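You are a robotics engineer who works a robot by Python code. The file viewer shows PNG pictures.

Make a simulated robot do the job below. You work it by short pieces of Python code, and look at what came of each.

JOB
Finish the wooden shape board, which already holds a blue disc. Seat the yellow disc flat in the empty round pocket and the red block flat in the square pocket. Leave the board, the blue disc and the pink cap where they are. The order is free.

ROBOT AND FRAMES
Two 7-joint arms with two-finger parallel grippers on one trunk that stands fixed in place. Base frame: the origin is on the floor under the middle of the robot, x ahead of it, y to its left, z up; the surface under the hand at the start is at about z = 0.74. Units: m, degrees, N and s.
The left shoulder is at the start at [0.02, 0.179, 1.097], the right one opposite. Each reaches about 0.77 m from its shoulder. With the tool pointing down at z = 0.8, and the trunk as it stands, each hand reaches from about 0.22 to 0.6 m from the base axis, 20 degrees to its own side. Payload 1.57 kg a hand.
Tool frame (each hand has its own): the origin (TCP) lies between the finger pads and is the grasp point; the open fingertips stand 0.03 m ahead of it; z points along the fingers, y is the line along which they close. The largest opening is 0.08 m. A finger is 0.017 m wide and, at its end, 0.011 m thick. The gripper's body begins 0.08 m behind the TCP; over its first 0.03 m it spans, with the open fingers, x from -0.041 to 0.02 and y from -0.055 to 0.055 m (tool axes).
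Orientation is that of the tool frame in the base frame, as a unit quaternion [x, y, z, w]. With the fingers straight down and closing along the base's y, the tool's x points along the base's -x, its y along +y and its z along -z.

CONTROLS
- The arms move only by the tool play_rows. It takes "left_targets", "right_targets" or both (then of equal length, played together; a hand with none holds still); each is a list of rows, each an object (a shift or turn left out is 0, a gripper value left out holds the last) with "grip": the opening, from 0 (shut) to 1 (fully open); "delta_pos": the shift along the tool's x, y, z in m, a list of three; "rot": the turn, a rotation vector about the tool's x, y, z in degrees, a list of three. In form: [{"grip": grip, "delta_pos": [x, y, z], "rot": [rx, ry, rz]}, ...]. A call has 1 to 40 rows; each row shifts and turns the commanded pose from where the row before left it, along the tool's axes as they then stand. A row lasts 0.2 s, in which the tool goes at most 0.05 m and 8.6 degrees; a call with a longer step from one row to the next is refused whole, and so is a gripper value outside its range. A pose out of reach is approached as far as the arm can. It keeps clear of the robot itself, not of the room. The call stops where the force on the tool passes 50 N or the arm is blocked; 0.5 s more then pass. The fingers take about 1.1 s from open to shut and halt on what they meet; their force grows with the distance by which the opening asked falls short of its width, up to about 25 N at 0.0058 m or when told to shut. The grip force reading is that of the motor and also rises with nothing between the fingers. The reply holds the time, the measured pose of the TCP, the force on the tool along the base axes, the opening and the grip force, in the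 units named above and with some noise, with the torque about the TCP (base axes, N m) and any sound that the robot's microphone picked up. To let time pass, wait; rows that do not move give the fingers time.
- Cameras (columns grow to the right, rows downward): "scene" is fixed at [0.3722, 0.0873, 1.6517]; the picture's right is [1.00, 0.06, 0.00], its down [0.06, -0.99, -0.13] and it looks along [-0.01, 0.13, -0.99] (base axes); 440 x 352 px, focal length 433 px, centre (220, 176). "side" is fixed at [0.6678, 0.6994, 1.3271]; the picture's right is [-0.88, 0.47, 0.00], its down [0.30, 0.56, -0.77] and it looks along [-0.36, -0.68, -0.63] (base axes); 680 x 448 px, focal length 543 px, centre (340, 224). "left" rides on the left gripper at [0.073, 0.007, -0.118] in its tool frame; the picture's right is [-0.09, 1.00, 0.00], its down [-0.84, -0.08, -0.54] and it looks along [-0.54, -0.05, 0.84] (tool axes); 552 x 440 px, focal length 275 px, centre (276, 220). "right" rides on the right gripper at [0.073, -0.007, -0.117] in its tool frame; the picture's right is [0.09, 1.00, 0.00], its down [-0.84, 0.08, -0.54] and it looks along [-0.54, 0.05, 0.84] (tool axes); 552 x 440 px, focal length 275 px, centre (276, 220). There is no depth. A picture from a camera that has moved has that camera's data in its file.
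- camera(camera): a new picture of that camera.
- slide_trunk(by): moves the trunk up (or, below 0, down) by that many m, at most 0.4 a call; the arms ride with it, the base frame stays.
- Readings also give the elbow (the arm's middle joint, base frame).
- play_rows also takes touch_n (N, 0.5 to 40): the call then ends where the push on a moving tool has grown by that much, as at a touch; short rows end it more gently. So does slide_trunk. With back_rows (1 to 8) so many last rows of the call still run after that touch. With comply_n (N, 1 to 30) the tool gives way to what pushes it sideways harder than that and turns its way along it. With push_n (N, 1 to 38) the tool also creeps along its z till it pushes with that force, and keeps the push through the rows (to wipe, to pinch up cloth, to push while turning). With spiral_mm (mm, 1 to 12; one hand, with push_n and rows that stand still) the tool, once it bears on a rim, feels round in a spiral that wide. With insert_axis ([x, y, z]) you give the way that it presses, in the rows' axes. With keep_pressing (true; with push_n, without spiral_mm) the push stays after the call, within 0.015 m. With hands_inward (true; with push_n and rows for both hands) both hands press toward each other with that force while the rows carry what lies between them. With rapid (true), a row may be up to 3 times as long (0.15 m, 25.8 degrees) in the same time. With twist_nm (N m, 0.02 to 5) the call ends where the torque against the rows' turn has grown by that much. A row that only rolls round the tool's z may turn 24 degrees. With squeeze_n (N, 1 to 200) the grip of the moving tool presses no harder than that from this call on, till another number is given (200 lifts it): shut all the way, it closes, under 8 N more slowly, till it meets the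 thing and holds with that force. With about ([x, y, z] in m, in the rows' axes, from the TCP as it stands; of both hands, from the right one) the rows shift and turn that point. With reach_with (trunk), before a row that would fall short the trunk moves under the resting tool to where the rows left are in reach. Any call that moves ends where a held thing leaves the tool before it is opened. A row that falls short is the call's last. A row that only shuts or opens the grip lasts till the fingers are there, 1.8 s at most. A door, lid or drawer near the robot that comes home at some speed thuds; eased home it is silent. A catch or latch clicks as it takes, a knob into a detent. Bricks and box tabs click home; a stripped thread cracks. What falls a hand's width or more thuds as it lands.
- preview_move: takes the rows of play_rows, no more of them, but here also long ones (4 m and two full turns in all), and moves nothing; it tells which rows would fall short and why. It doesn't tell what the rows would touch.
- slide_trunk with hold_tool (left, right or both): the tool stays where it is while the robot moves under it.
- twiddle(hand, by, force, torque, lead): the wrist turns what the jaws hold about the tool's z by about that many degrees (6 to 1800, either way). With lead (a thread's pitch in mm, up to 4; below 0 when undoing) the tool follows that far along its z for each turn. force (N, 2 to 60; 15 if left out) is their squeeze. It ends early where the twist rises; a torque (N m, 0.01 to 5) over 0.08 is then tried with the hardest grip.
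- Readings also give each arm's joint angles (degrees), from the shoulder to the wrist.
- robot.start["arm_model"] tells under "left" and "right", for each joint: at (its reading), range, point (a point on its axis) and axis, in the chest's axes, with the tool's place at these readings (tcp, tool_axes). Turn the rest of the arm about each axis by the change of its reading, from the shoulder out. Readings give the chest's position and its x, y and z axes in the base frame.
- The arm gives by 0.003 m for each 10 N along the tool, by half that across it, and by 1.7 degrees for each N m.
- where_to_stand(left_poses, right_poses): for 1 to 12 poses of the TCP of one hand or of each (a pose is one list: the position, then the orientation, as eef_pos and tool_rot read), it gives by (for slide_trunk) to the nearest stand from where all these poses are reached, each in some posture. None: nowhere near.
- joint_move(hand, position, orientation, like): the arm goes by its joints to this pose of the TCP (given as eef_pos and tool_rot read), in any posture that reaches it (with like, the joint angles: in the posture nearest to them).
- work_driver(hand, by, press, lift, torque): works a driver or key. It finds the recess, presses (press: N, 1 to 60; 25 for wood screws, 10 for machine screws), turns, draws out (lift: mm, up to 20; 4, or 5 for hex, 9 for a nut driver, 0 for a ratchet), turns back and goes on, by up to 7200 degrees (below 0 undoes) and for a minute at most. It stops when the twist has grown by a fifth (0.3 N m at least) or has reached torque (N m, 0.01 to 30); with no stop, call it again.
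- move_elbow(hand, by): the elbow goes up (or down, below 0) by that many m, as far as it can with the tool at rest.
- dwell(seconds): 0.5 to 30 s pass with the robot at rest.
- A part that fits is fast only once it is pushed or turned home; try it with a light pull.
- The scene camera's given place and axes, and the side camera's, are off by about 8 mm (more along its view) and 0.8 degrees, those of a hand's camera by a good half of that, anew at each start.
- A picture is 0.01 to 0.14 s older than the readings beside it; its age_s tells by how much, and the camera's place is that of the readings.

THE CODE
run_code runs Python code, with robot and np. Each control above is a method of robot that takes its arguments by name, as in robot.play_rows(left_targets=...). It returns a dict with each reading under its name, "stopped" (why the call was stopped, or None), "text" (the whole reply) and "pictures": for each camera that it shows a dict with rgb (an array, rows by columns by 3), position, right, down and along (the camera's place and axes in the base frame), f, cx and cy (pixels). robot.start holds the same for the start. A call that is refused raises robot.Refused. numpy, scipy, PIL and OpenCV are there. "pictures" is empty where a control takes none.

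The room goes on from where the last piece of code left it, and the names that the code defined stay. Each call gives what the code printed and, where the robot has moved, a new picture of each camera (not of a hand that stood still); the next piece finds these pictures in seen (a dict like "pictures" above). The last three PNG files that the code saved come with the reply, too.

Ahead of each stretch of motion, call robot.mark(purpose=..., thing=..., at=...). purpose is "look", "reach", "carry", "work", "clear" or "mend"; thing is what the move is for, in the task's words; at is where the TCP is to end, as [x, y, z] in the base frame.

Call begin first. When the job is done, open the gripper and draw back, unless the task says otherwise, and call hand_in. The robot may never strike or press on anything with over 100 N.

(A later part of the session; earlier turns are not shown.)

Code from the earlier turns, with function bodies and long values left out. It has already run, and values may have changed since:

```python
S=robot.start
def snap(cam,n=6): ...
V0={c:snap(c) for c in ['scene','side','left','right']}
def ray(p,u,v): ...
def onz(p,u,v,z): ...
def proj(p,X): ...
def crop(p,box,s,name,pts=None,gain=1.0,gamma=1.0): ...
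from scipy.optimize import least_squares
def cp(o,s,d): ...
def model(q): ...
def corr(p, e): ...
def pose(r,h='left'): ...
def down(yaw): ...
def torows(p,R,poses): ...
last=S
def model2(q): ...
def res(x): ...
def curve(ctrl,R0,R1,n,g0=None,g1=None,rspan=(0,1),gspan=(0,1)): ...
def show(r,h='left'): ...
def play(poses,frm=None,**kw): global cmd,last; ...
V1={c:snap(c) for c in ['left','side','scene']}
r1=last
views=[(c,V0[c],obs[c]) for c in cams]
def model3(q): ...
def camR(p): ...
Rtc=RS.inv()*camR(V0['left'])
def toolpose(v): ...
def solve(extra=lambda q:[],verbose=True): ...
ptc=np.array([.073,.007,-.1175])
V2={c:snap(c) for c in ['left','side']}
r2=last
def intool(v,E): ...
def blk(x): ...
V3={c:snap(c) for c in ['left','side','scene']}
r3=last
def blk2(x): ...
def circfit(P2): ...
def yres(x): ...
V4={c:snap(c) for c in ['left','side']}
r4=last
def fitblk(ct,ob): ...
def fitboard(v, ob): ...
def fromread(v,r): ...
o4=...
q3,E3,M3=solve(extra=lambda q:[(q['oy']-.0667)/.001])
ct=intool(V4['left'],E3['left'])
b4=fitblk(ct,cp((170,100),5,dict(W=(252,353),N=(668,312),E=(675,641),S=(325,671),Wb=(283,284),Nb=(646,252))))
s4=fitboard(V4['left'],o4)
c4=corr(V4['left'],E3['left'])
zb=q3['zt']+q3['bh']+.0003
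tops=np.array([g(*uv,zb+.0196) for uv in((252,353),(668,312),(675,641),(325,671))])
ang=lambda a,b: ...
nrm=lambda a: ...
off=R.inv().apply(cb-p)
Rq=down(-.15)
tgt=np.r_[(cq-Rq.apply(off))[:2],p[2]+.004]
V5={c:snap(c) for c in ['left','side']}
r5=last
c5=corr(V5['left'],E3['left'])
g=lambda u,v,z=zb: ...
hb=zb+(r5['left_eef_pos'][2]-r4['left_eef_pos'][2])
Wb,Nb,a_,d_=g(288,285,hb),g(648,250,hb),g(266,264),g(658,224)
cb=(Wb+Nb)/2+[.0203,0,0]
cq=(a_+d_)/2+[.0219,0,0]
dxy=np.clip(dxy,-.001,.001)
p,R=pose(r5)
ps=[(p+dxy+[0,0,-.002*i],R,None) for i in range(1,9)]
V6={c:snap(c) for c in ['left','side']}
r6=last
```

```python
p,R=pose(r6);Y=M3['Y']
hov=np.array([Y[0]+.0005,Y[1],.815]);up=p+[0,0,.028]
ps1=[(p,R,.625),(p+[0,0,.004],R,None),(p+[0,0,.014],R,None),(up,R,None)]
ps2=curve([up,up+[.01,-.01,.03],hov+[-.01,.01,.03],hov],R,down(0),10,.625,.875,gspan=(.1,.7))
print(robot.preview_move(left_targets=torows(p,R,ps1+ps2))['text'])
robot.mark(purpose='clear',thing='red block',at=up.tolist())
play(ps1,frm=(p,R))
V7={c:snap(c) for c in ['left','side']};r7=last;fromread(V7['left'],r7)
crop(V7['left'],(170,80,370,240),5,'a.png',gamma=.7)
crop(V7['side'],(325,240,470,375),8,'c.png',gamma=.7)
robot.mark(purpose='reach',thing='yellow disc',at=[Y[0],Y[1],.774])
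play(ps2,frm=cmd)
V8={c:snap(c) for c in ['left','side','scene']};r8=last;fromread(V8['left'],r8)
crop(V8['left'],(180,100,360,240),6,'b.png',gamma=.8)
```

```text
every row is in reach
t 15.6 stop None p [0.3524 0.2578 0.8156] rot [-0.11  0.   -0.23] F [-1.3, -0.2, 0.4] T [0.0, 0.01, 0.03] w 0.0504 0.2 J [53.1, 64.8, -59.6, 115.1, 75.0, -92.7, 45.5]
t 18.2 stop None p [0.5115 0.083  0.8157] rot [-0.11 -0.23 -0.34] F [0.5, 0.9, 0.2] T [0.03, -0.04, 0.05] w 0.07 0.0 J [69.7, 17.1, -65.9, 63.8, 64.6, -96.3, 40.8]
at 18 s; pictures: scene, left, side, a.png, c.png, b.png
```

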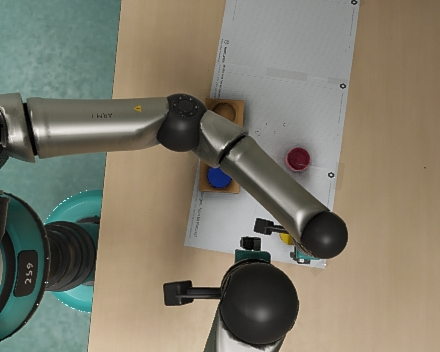

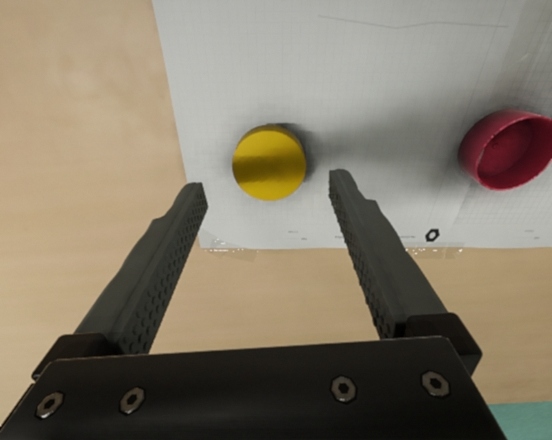

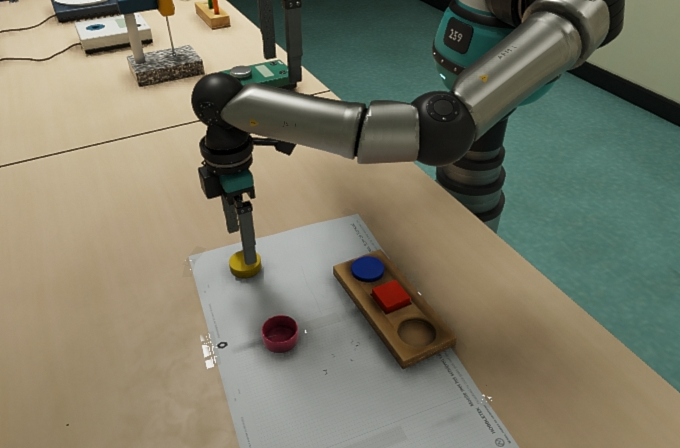

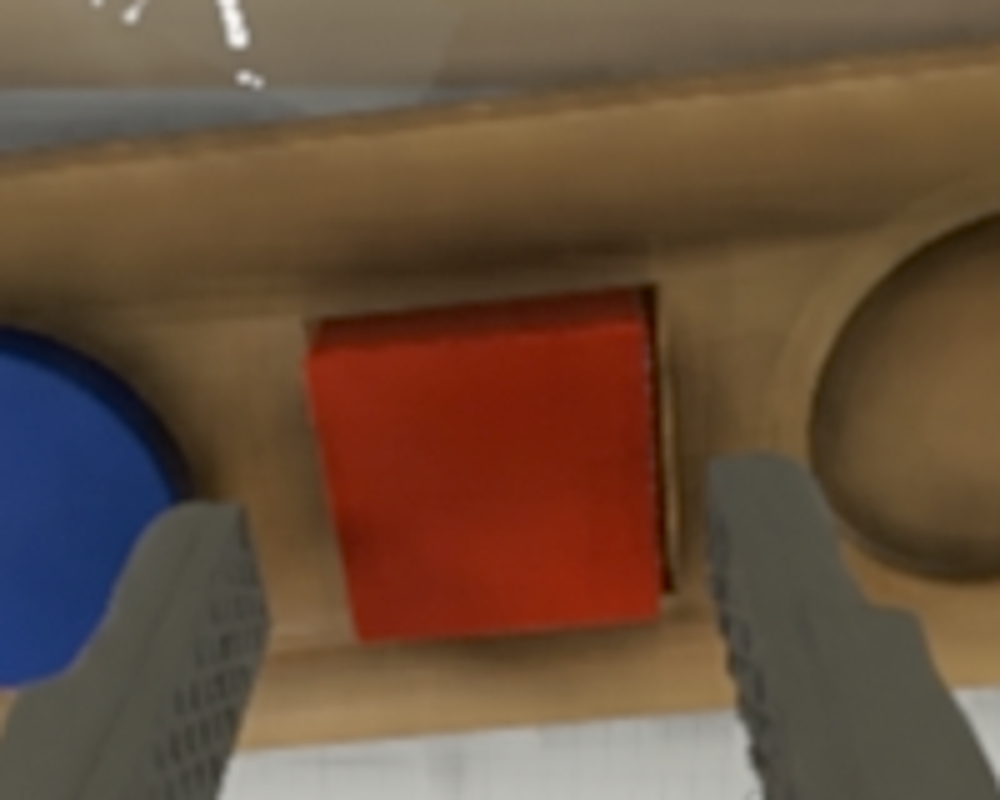

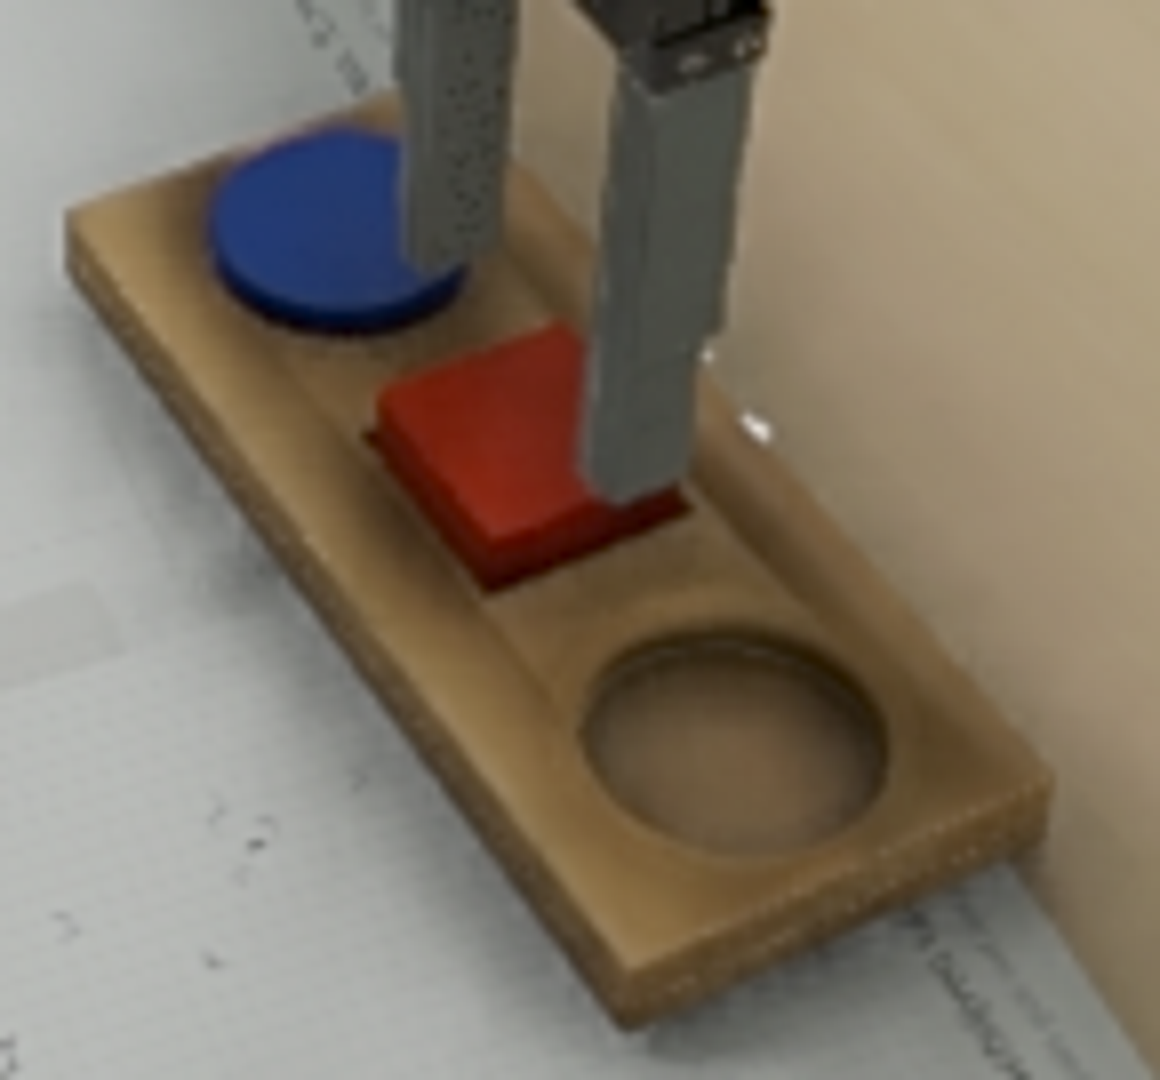

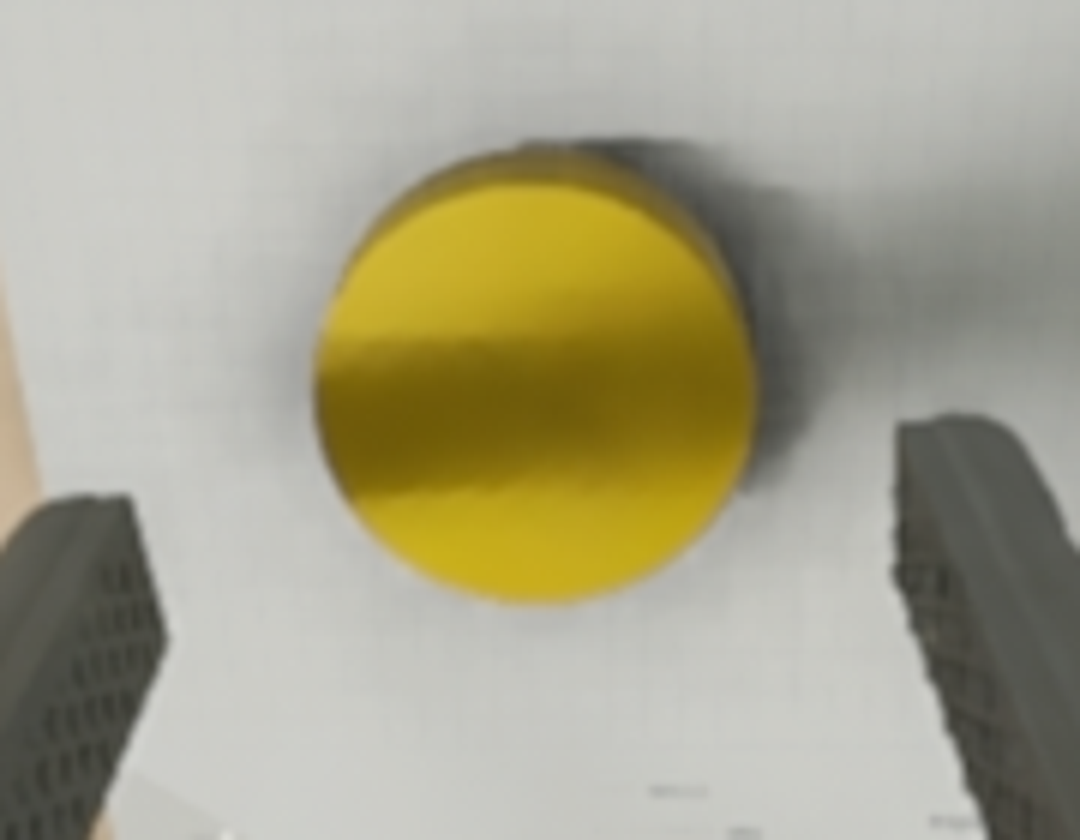

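```python
c8=corr(V8['left'],E3['left'])
top=[(535,182),(430,207),(355,270),(314,390),(350,500),(430,575),(535,605),(640,577),(725,505),(759,395),(730,295),(645,210)]
zt=q3['zt'];x,r=circfit(np.array([onz(c8,180+u/6,100+v/6,zt+.015)[:2] for u,v in top]));print(x,r)
p,R=pose(r8)
tgt=np.array([x[0]-.0003,x[1],.7745]);print(tgt-p)
assert np.linalg.norm((tgt-p)[:2])<.006
robot.mark(purpose='reach',thing='yellow disc',at=tgt.tolist())
ps=curve([p,[tgt[0],tgt[1],.80],tgt],R,down(0),6)
ps+=[(tgt,down(0),None),(tgt,down(0),0.0)]
play(ps,frm=(p,R),squeeze_n=12)
V9={c:snap(c) for c in ['left','side']};r9=last;fromread(V9['left'],r9)
crop(V9['left'],(170,110,370,270),5,'a.png',gamma=.8)
crop(V9['side'],(210,225,280,295),12,'c.png',gamma=.7)
```

```text
[0.51103086 0.08418441 0.02441952] [ 0.1  0.  -0.   0.1 -0.3 -0.   0.4 -0.2 -0.   0.1 -0.2  0.1]
[-0.00076914  0.00118441 -0.0412    ]
t 21.5 stop None p [0.5103 0.0829 0.7749] rot [0.46 0.   0.11] F [-0.7, -0.6, -0.5] T [0.03, 0.02, 0.02] w 0.0488 12.0 J [66.2, 15.9, -67.1, 60.5, 62.1, -92.0, 39.6]
at 22 s; pictures: scene, left, side, a.png, c.png
```

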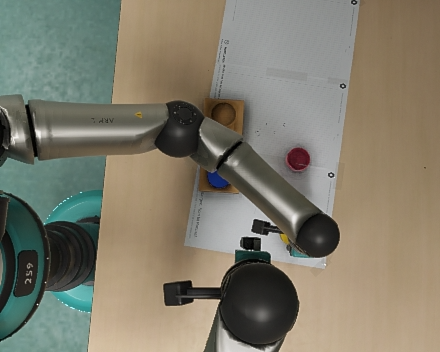

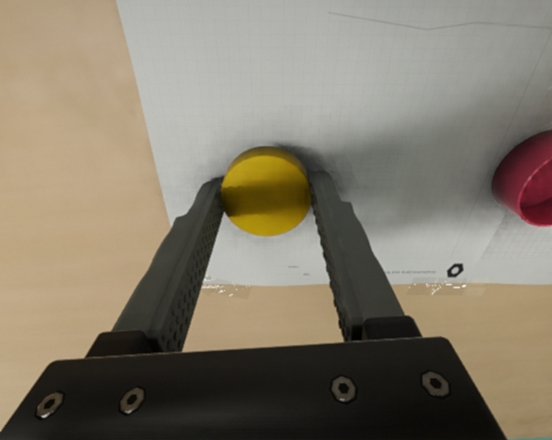

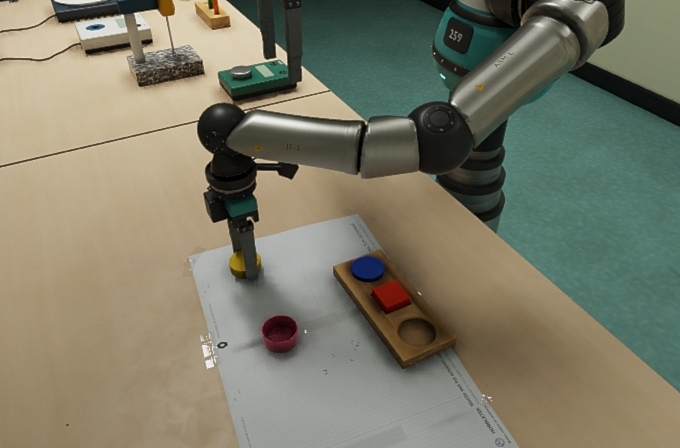

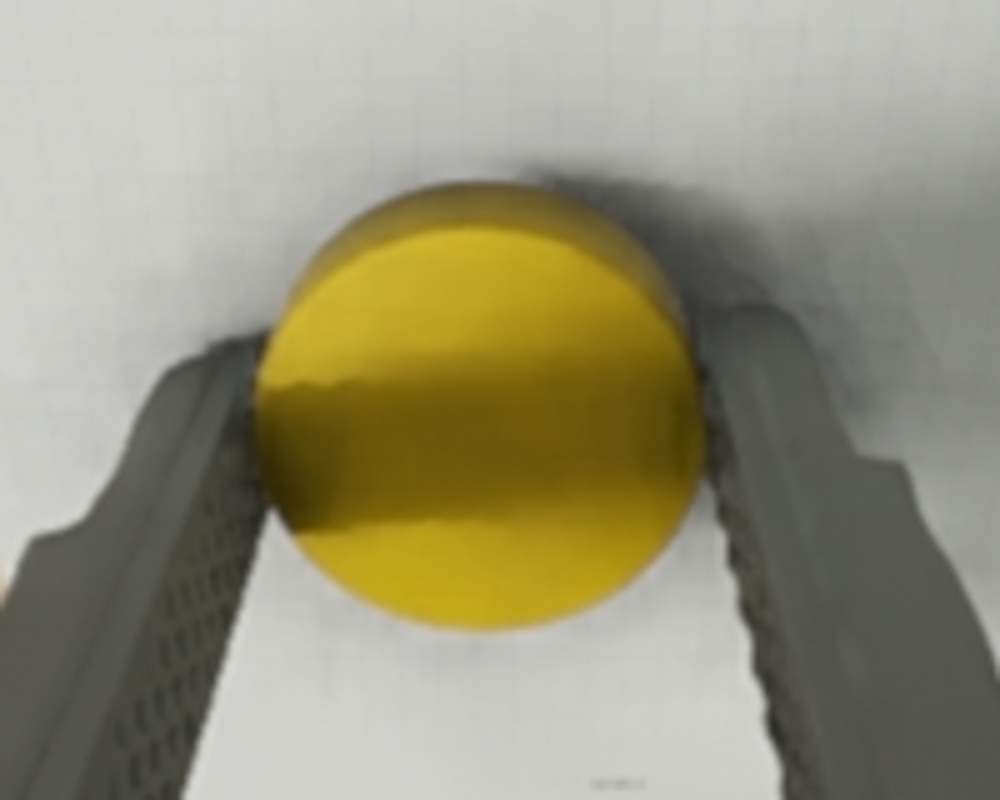

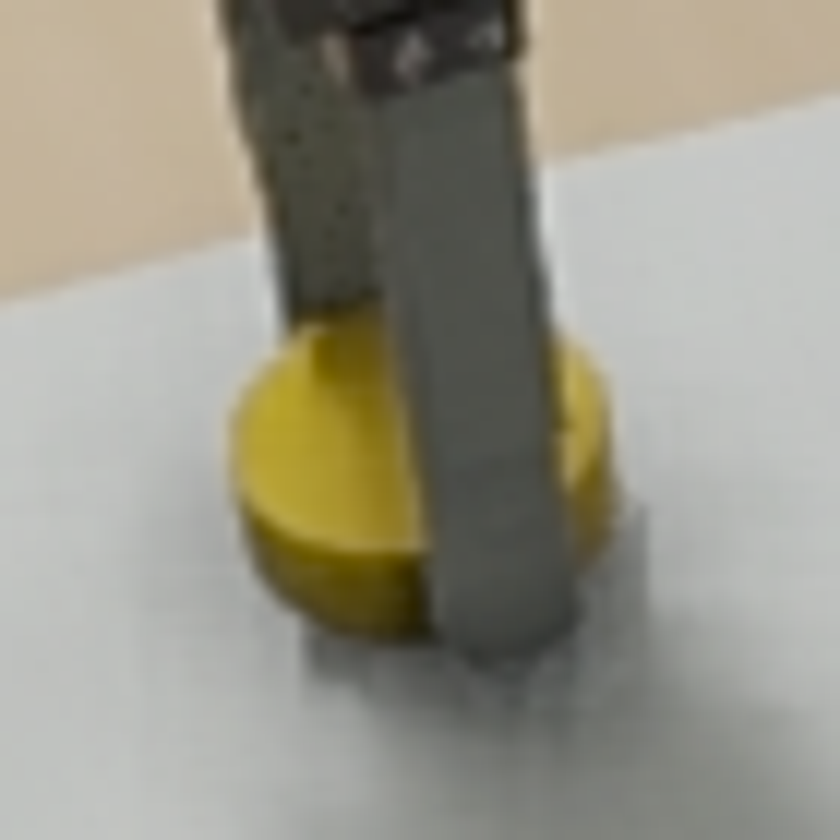

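```python
p,R=pose(r9);c9=corr(V9['left'],E3['left'])
top9=[(470,226),(360,252),(280,325),(254,420),(290,530),(380,607),(485,632),(590,603),(675,525),(707,430),(670,322),(580,250)]
x,r=circfit(np.array([onz(c9,170+u/5,110+v/5,zt+.015)[:2] for u,v in top9]));print(x,r)
dtool=R.inv().apply(np.r_[x[:2],zt+.015]-p);print('disc top in tool',dtool)
c4=corr(V4['left'],E3['left'])
rim4=[(1040,192),(950,222),(895,285),(876,360),(1000,470),(1075,445),(1135,375),(1160,300),(1140,235),(1095,202)]
xo,r=circfit(np.array([onz(c4,30+u/3,30+v/3,zb)[:2] for u,v in rim4]));print(xo,r,M3['O'])
Rq=down(0);tgt=np.r_[(xo[:2]+M3['O'][:2])/2-Rq.apply(dtool)[:2],.799];print(tgt)
ps=curve([p,p+[0,0,.075],tgt+[.01,0,.055],tgt],R,Rq,14)
for a,_,_ in ps: print(np.round(a,3),end=' ')
print(robot.preview_move(left_targets=torows(p,R,ps))['text'])
robot.mark(purpose='carry',thing='yellow disc',at=[tgt[0],tgt[1],.787])
play(ps,frm=(p,R))
V10={c:snap(c) for c in ['left','side']};r10=last;fromread(V10['left'],r10)
crop(V10['left'],(170,110,370,270),5,'a.png',gamma=.7)
crop(V10['side'],(325,240,470,375),8,'c.png',gamma=.7)
crop(V10['left'],(0,60,400,290),3,'b.png',gamma=.7)
```

```text
[0.51076404 0.08299043 0.02436646] [ 0.   0.2  0.2 -0.2 -0.4  0.   0.6 -0.1 -0.3  0.2 -0.  -0.1]
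disc top in tool [-4.64073153e-04 -5.85748814e-05  1.85097160e-02]
[0.35414425 0.32515377 0.0253941 ] [-0.1 -0.  -0.2 -0.   0.4  0.2 -1.   0.3  0.5  0. ] [0.35497392 0.32565626 0.75769756]
[0.35409502 0.32546359 0.799     ]
[0.509 0.084 0.785] [0.505 0.091 0.797] [0.497 0.105 0.81 ] [0.485 0.125 0.82 ] [0.471 0.148 0.827] [0.455 0.174 0.833] [0.438 0.201 0.836] [0.421 0.229 0.836] [0.404 0.255 0.835] [0.389 0.278 0.831] [0.375 0.299 0.825] [0.364 0.314 0.818] [0.357 0.323 0.808] [0.354 0.325 0.799] every row is in reach
t 24.8 stop None p [0.3545 0.3265 0.7964] rot [-0.11  0.23  0.  ] F [-0.4, -0.2, 0.0] T [-0.01, -0.02, 0.0] w 0.0483 12.0 J [49.0, 71.9, -58.9, 107.4, 76.5, -85.8, 32.7]
at 25 s; pictures: scene, left, side, a.png, c.png, b.png
```

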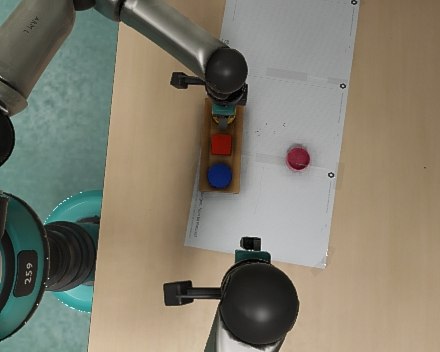

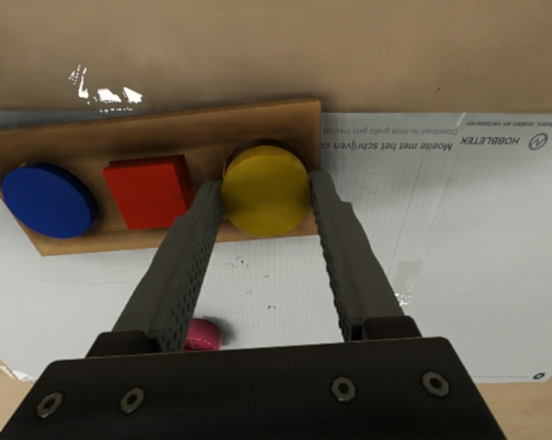

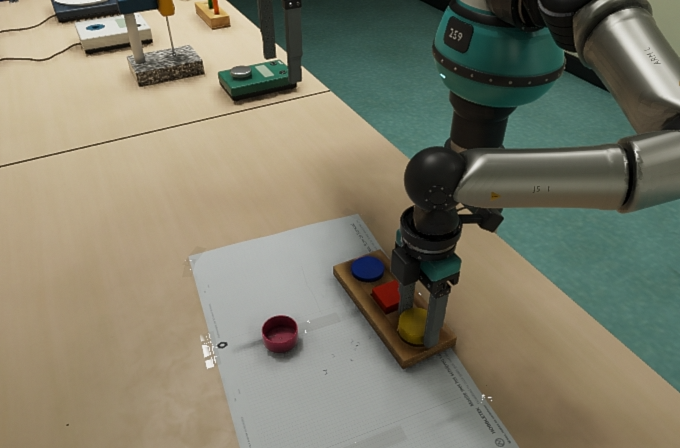

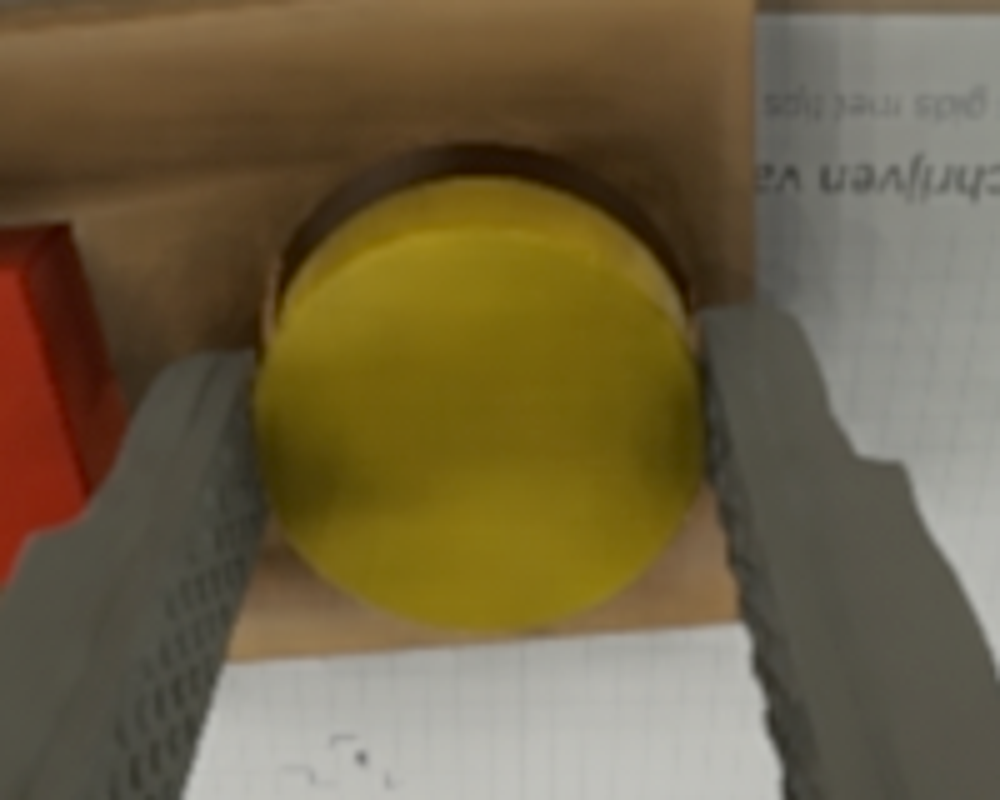

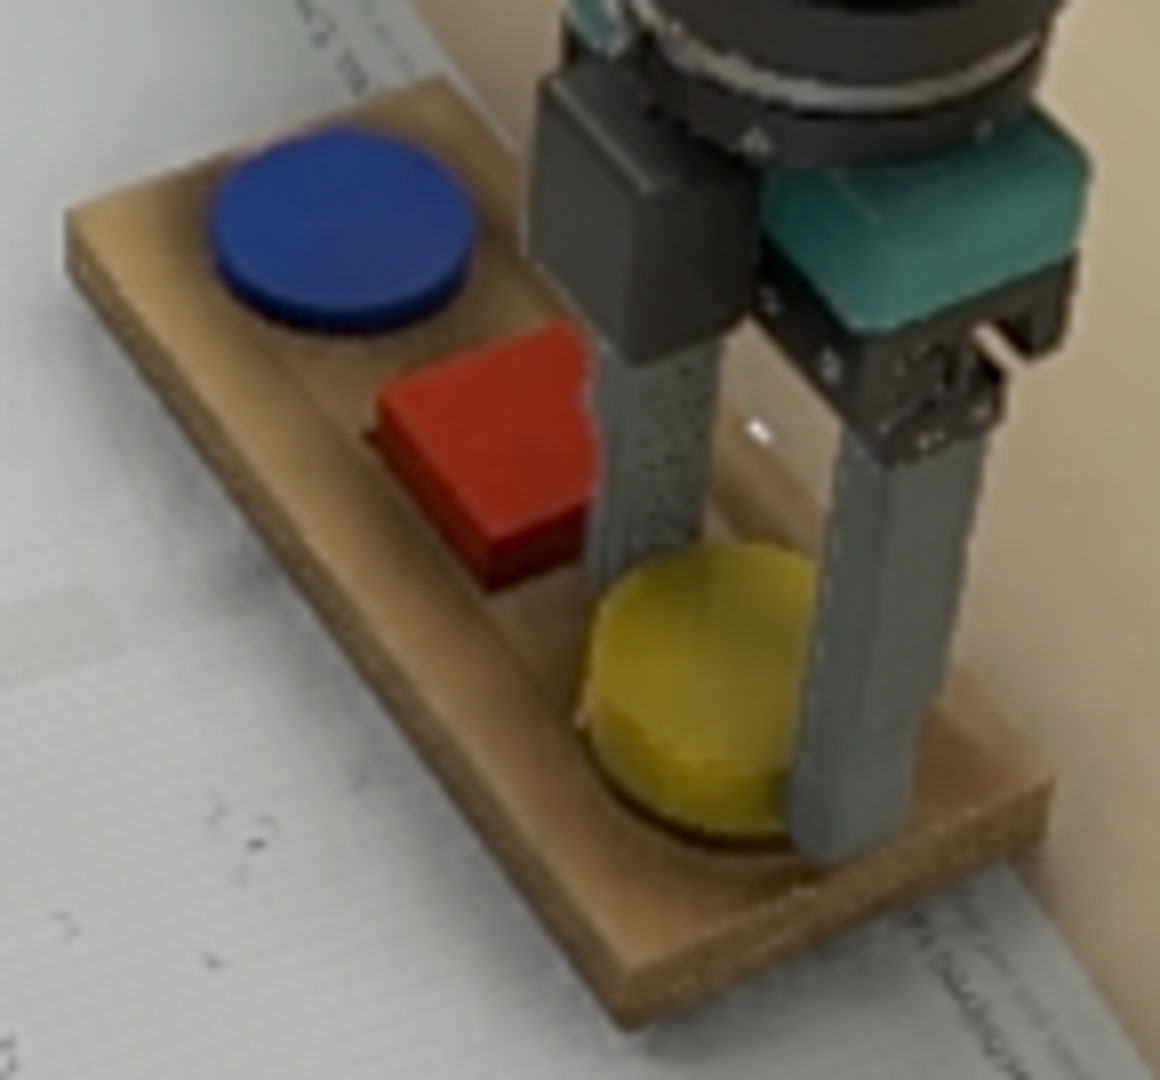

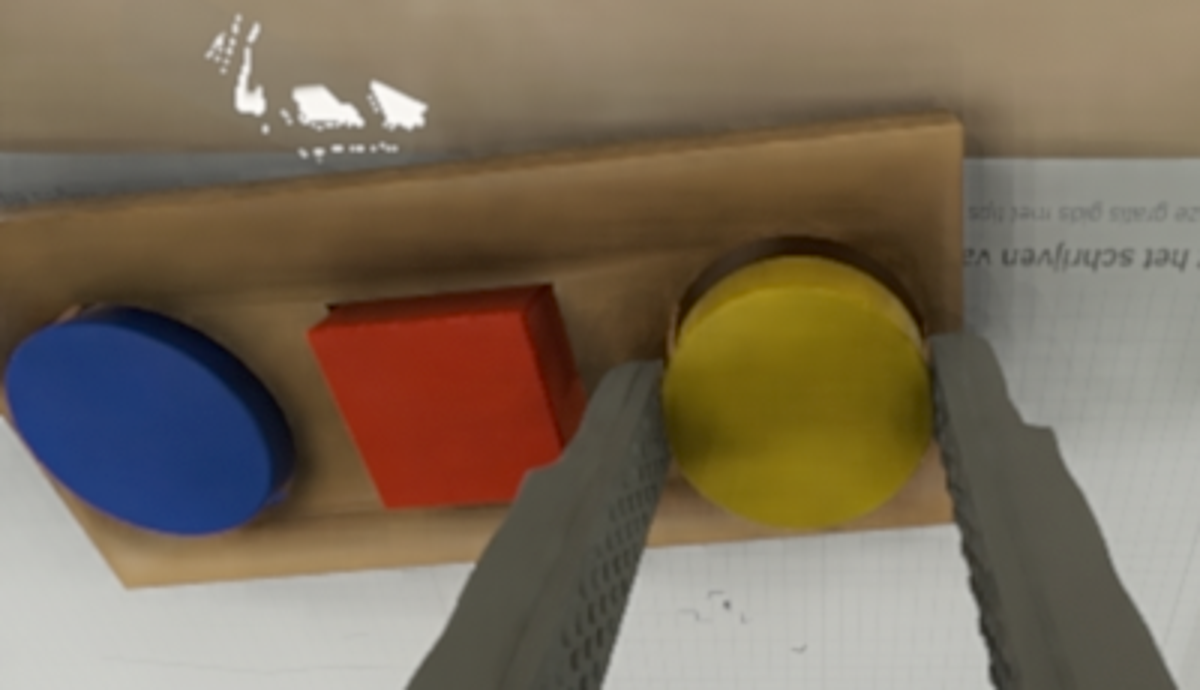

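```python
c10=corr(V10['left'],E3['left']);p,R=pose(r10)
g=lambda uv,z:np.array([onz(c10,170+u/5,110+v/5,z)[:2] for u,v in uv])
def cfix(P2,r):
    f=least_squares(lambda x:np.linalg.norm(P2-x,axis=1)-r,[.354,.326]);return f.x,np.round(f.fun*1000,1)
rim=[(480,141),(400,156),(330,197),(280,255),(260,325),(560,155),(630,198),(680,260),(698,312)]
bot=[(480,175),(410,186),(345,222),(298,278),(550,186),(620,225),(670,285)]
top10=[(470,229),(360,256),(280,328),(254,420),(290,530),(380,607),(485,632),(590,603),(675,525),(707,430),(670,325),(580,252)]
ztop=p[2]-dtool[2]
print('rim',circfit(g(rim,zb)),cfix(g(rim,zb),.0256))
print('disc bottom',circfit(g(bot,ztop-.015)),cfix(g(bot,ztop-.015),.0243))
print('disc top',circfit(g(top10,ztop)))
s10=fitboard(V10['left'],cp((0,60),3,dict(B=(124,589),D=(963,122),d=(553,284))))
print(M3['O']+s10[:3],p,cmd[0])
```

```text
rim (array([0.35435718, 0.32608246, 0.02643866]), array([ 0.1, -0.1, -0.2,  0.1,  0.1,  0.2, -0. , -0. , -0.1])) (array([0.35328865, 0.32618219]), array([-0.1, -0.3, -0.2,  0.4,  0.7,  0. , -0. ,  0.3,  0.5]))
disc bottom (array([0.35416228, 0.3265402 , 0.0240478 ]), array([ 0. ,  0. , -0. ,  0. ,  0. , -0.1,  0. ])) (array([0.35446471, 0.32650375]), array([ 0.1,  0.1, -0. , -0.1,  0.1, -0.1, -0.1]))
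disc top (array([0.35502466, 0.32635931, 0.02425795]), array([-0.1,  0. ,  0.2, -0. , -0.3,  0. ,  0.5, -0.2, -0.4,  0.3,  0. ,
       -0.1]))
board shift [-0.0011  0.0008  0.0003] -0.07398804973853851 [ 0.2  0.5  0.2  0.6 -0.4 -1. ]
[0.35391859 0.32648208 0.75802975] [0.3545 0.3265 0.7964] [0.35409502 0.32546359 0.799     ]
at 25 s; pictures: none, as the robot has not moved
```

```python
p,R=cmd
robot.mark(purpose='carry',thing='yellow disc',at=[.3542,.3261,.787])
ps=[(p+[0,.0003,-.002*i],R,None) for i in range(1,9)]
play(ps,frm=(p,R),touch_n=2.5)
V11={c:snap(c) for c in ['left','side']};r11=last;fromread(V11['left'],r11)
crop(V11['left'],(170,110,370,270),5,'a.png',gamma=.7)
crop(V11['side'],(370,290,470,375),11,'c.png',gamma=.7)
```

```text
t 26.6 stop stopped in row 7 (left hand): the force on the tool changed by as much as was asked; the commanded pose now lies on the row's line, as far along as the tool got p [0.3548 0.3252 0.7877] rot [-0.11  0.23  0.  ] F [0.5, -0.3, 0.4] T [0.04, -0.01, 0.01] w 0.0483 12.0 J [48.1, 71.5, -59.3, 107.1, 75.6, -84.7, 32.8]
at 27 s; pictures: scene, left, side, a.png, c.png
```

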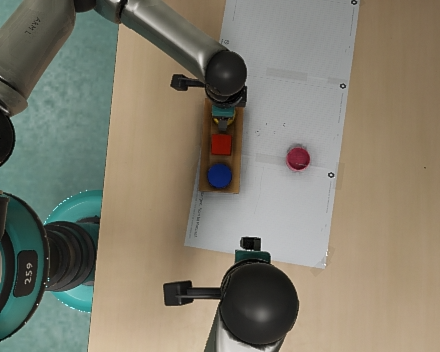

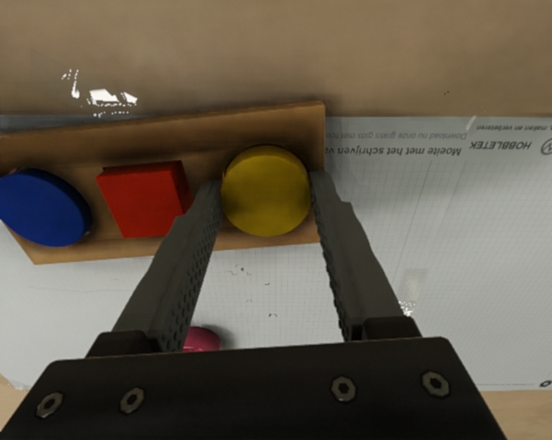

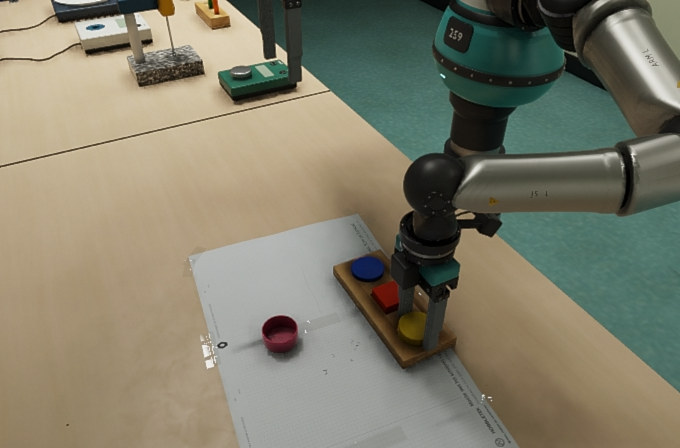

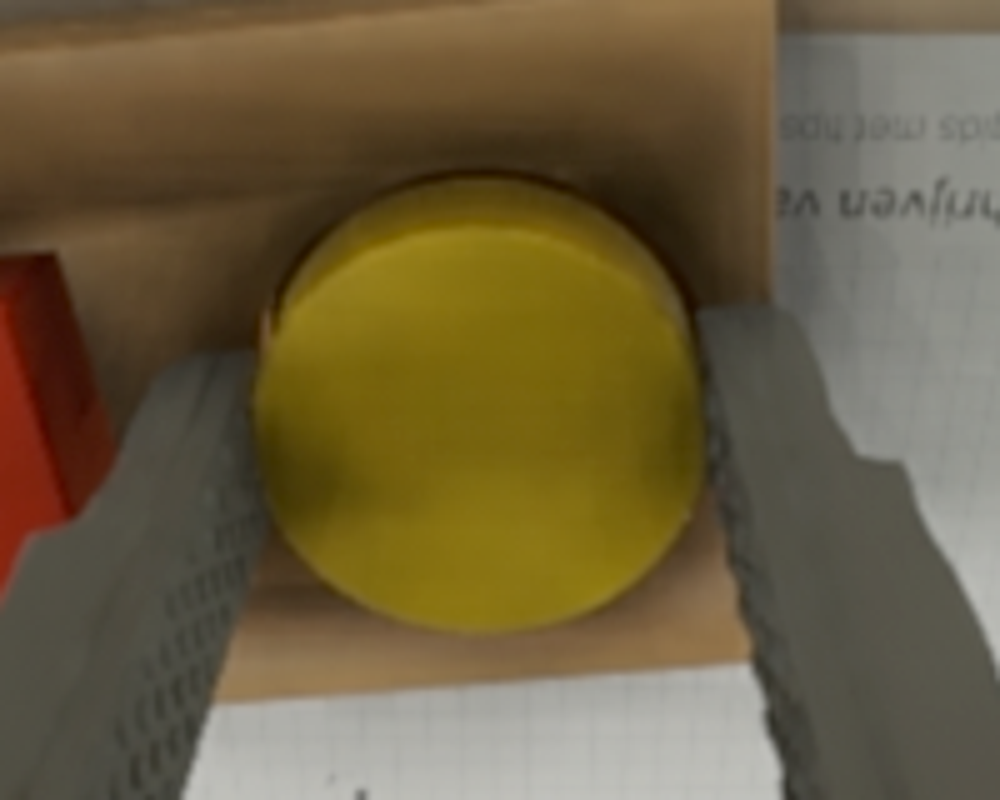

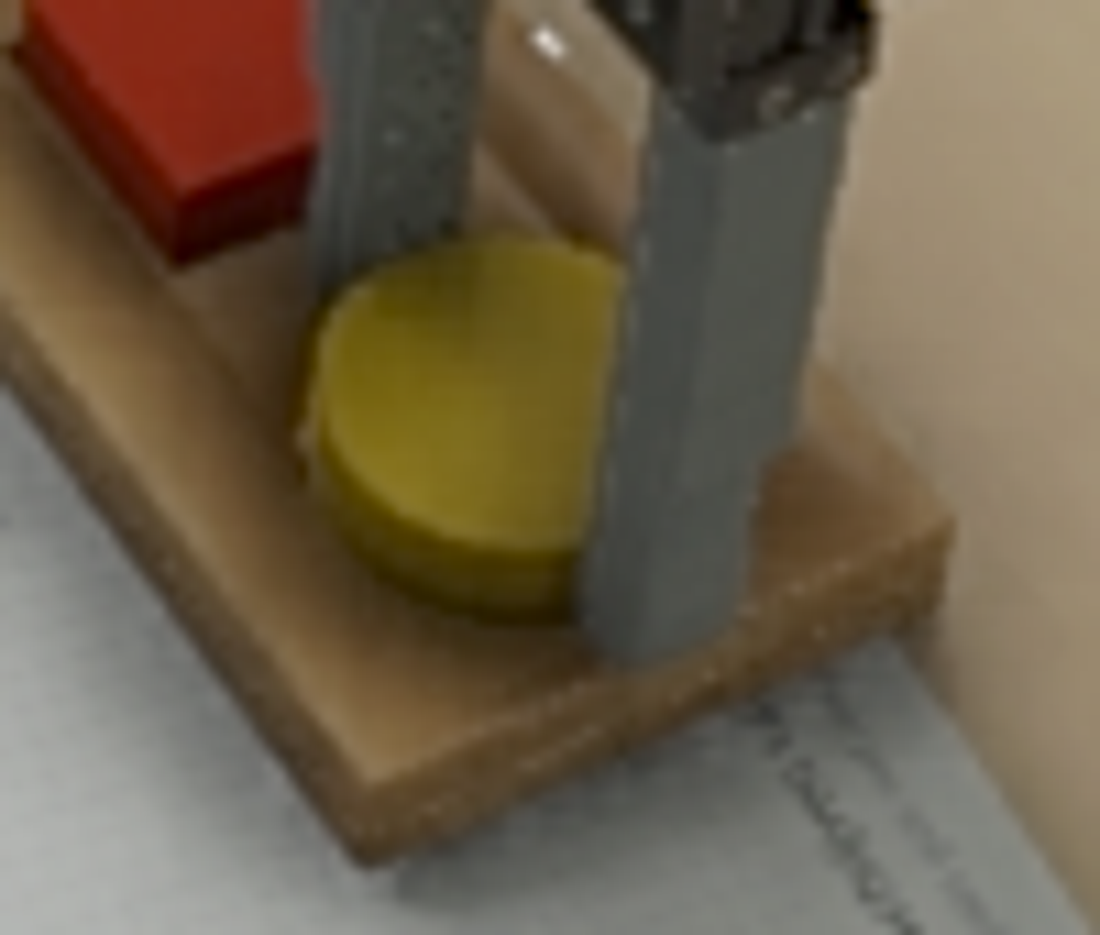

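```python
p,R=pose(r11);end=np.array([.335,.345,.96])
robot.mark(purpose='clear',thing='yellow disc',at=end.tolist())
up=p+[0,0,.03]
ps=[(p,R,.71),(p+[0,0,.004],R,None),(p+[0,0,.014],R,None),(up,R,None)]
for i,s in enumerate([.17,.38,.6,.79,.93,1.0]):
    a=up*(1-s)**2+2*s*(1-s)*(up+[0,0,.07])+s*s*end
    ps.append((a,R,min(1.0,.71+.29*(i+1)/4)))
play(ps,frm=(p,R))
V12={c:snap(c) for c in ['left','side','scene','right']};r12=last;fromread(V12['left'],r12)
crop(V12['left'],(100,70,330,210),5,'a.png',gamma=.7)
crop(V12['side'],(325,240,470,375),8,'c.png',gamma=.7)
crop(V12['scene'],(180,70,340,260),5,'b.png')
```

```text
t 29.4 stop None p [0.3337 0.3481 0.9619] rot [-0.11  0.23  0.  ] F [0.0, 0.4, -0.7] T [-0.01, -0.06, 0.01] w 0.0798 0.1 J [64.8, 77.3, -46.2, 111.1, 92.0, -109.9, 32.2]
at 29 s; pictures: scene, left, side, a.png, c.png, b.png
```

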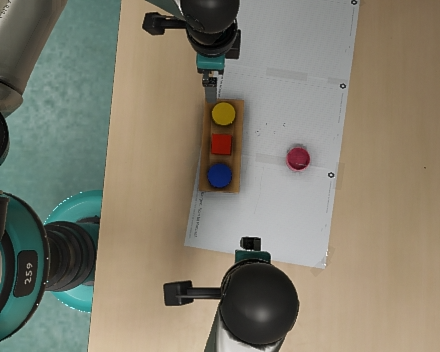

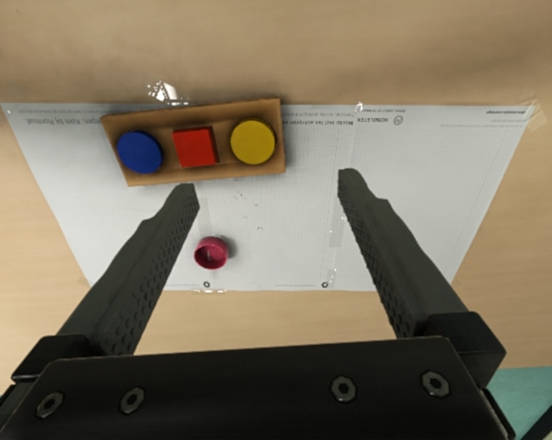

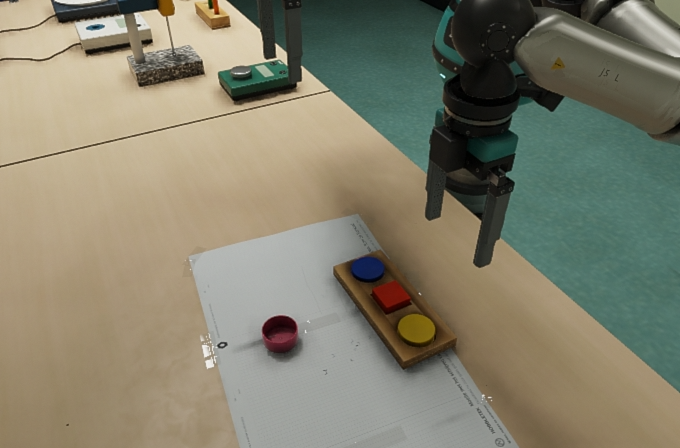

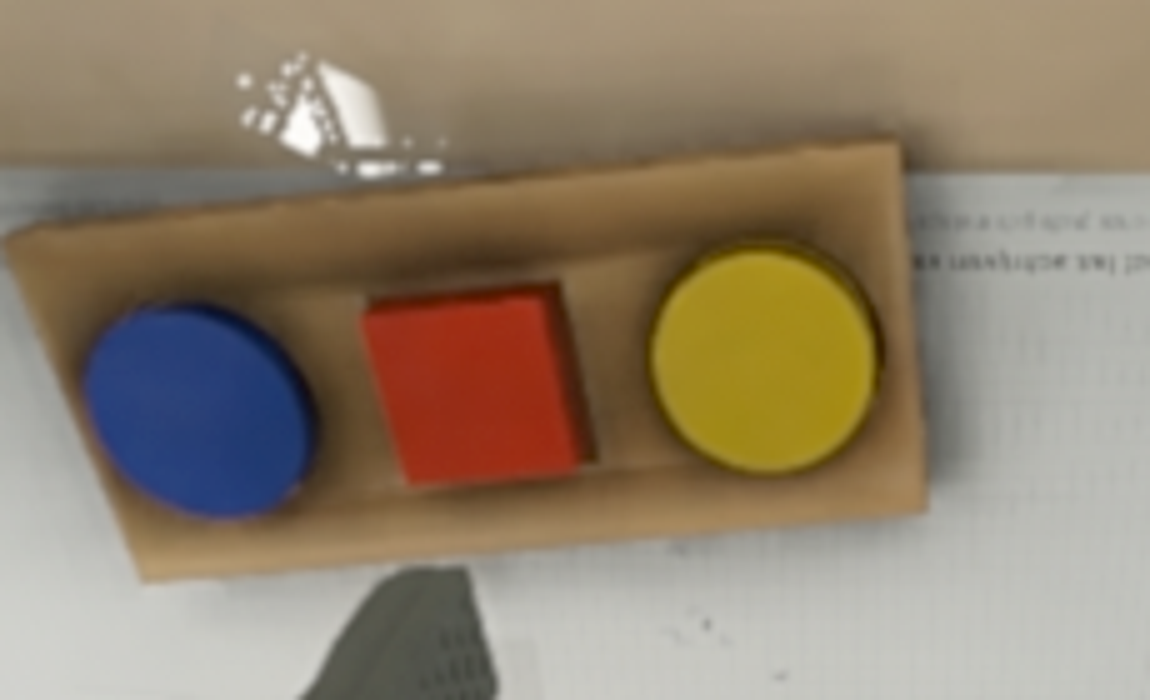

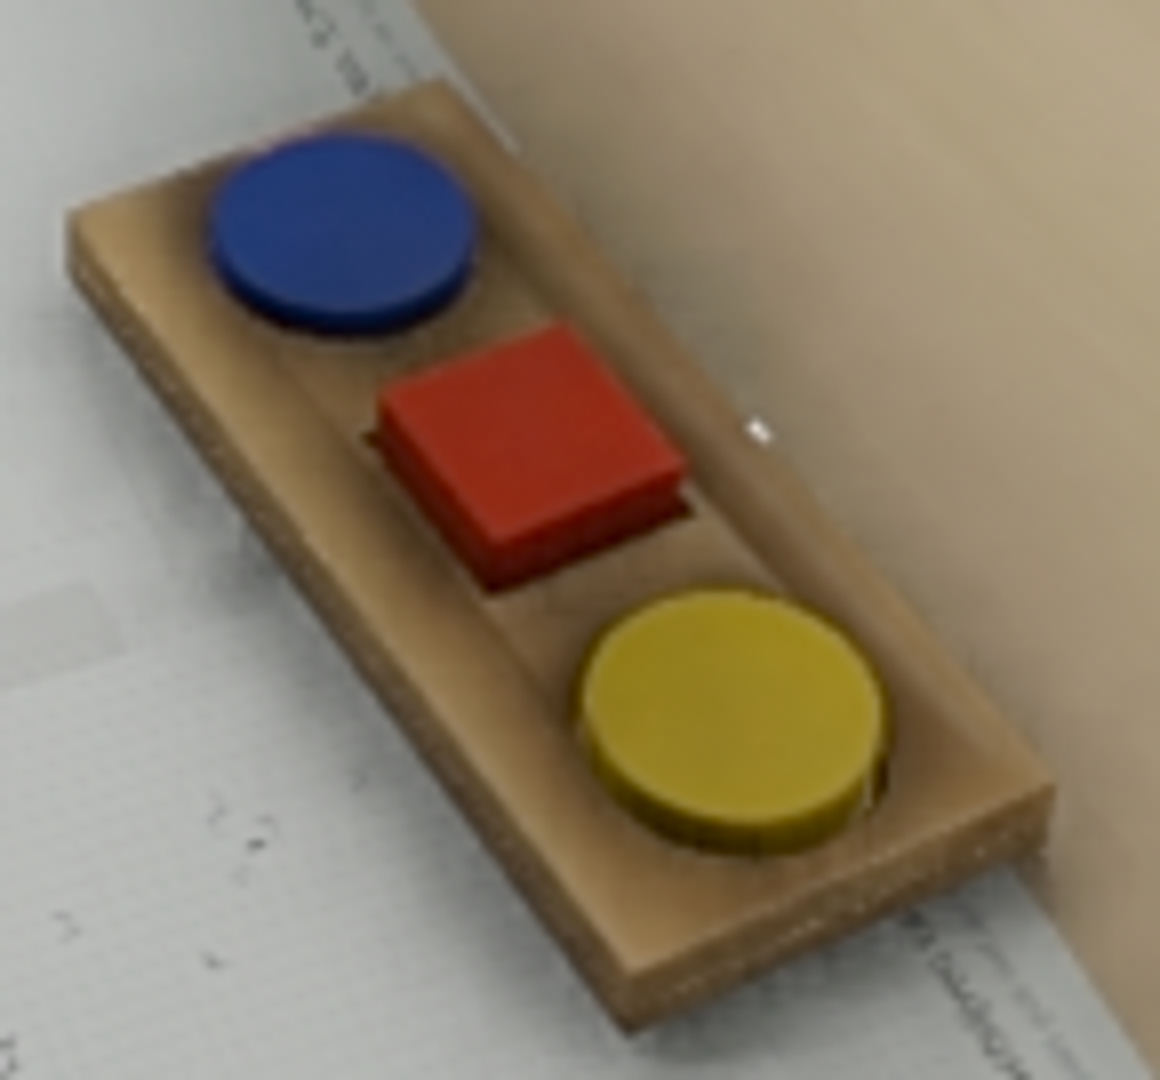

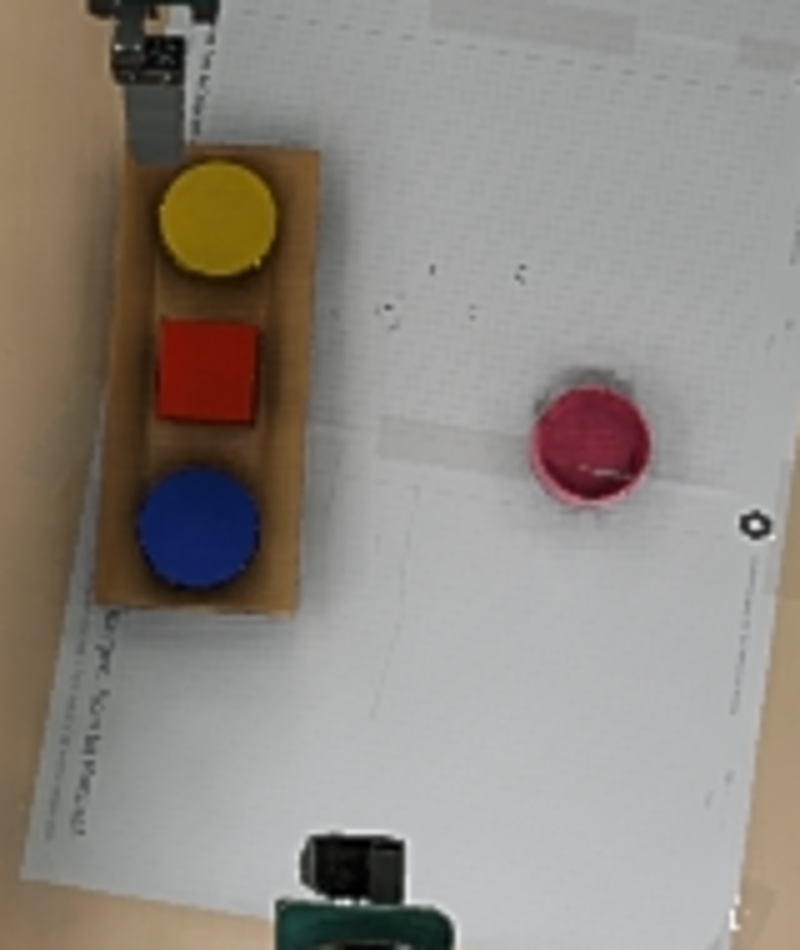

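```python
cl=corr(V12['left'],E3['left']);cs=corr(V12['side'],E3['side'])
def tri(a,b):
    f=least_squares(lambda X:np.r_[proj(cl,X)-(100+a[0]/5,70+a[1]/5),proj(cs,X)-(325+b[0]/8,240+b[1]/8)],[.35,.26,.76]);return f.x
B={k:tri(*v) for k,v in dict(A=((4,240),(440,78)),B=((142,584),(68,215)),C=((927,513),(630,974)),D=((900,141),(1055,783))).items()}
z0=np.mean([v[2] for v in B.values()]);print({k:np.round(v,4).tolist() for k,v in B.items()},'shift',np.round(np.mean([B[k]-M3[k] for k in B],0),4))
for k,v in dict(rW=((362,315),(562,321)),rN=((543,294),(686,467)),rE=((579,473),(495,545)),rS=((408,486),(378,398)),yellow=((763,361),(733,707)),blue=((196,415),(344,222))).items():
    X=tri(*v);print(k,np.round(X,4),'above board mm',round((X[2]-z0)*1000,1))
yl=[(760,249),(680,285),(653,360),(690,440),(770,472),(848,437),(875,360),(840,282)]
ys=[(720,590),(625,625),(584,700),(630,785),(745,824),(845,790),(882,720),(830,630)]
def rr(x):
    n=np.array([x[3],x[4],1]);n/=np.linalg.norm(n);o=[]
    for c,pts,org,s in((cl,yl,(100,70),5),(cs,ys,(325,240),8)):
        for u,v in pts:
            d=ray(c,org[0]+u/s,org[1]+v/s);t=((x[:3]-c['position'])@n)/(d@n);o.append(np.linalg.norm(c['position']+t*d-x[:3])-x[5])
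    return np.array(o)*1000
f=least_squares(rr,[.354,.326,.764,0,0,.024]);print('yellow top',np.round(f.x[:3],4),'tilt deg',np.round(np.degrees(f.x[3:5]),1),'r',f.x[5])
```

```text
{'A': [0.3132, 0.1605, 0.7565], 'B': [0.3965, 0.1598, 0.7574], 'C': [0.3977, 0.359, 0.7577], 'D': [0.3132, 0.3598, 0.7564]} shift [ 0.0004  0.0008 -0.0007]
rW [0.3347 0.2389 0.768 ] above board mm 11.0
rN [0.3344 0.2794 0.7675] above board mm 10.5
rE [0.3747 0.2792 0.769 ] above board mm 12.0
rS [0.3741 0.2383 0.7678] above board mm 10.8
yellow [0.3551 0.3247 0.7627] above board mm 5.7
blue [0.354  0.192  0.7629] above board mm 5.9
yellow top [0.3557 0.3252 0.7639] tilt deg [-0.5 -0.7] r 0.025103509571456604
at 29 s; pictures: none, as the robot has not moved
```

Request:
hand_in()

```text
Handed in.
```

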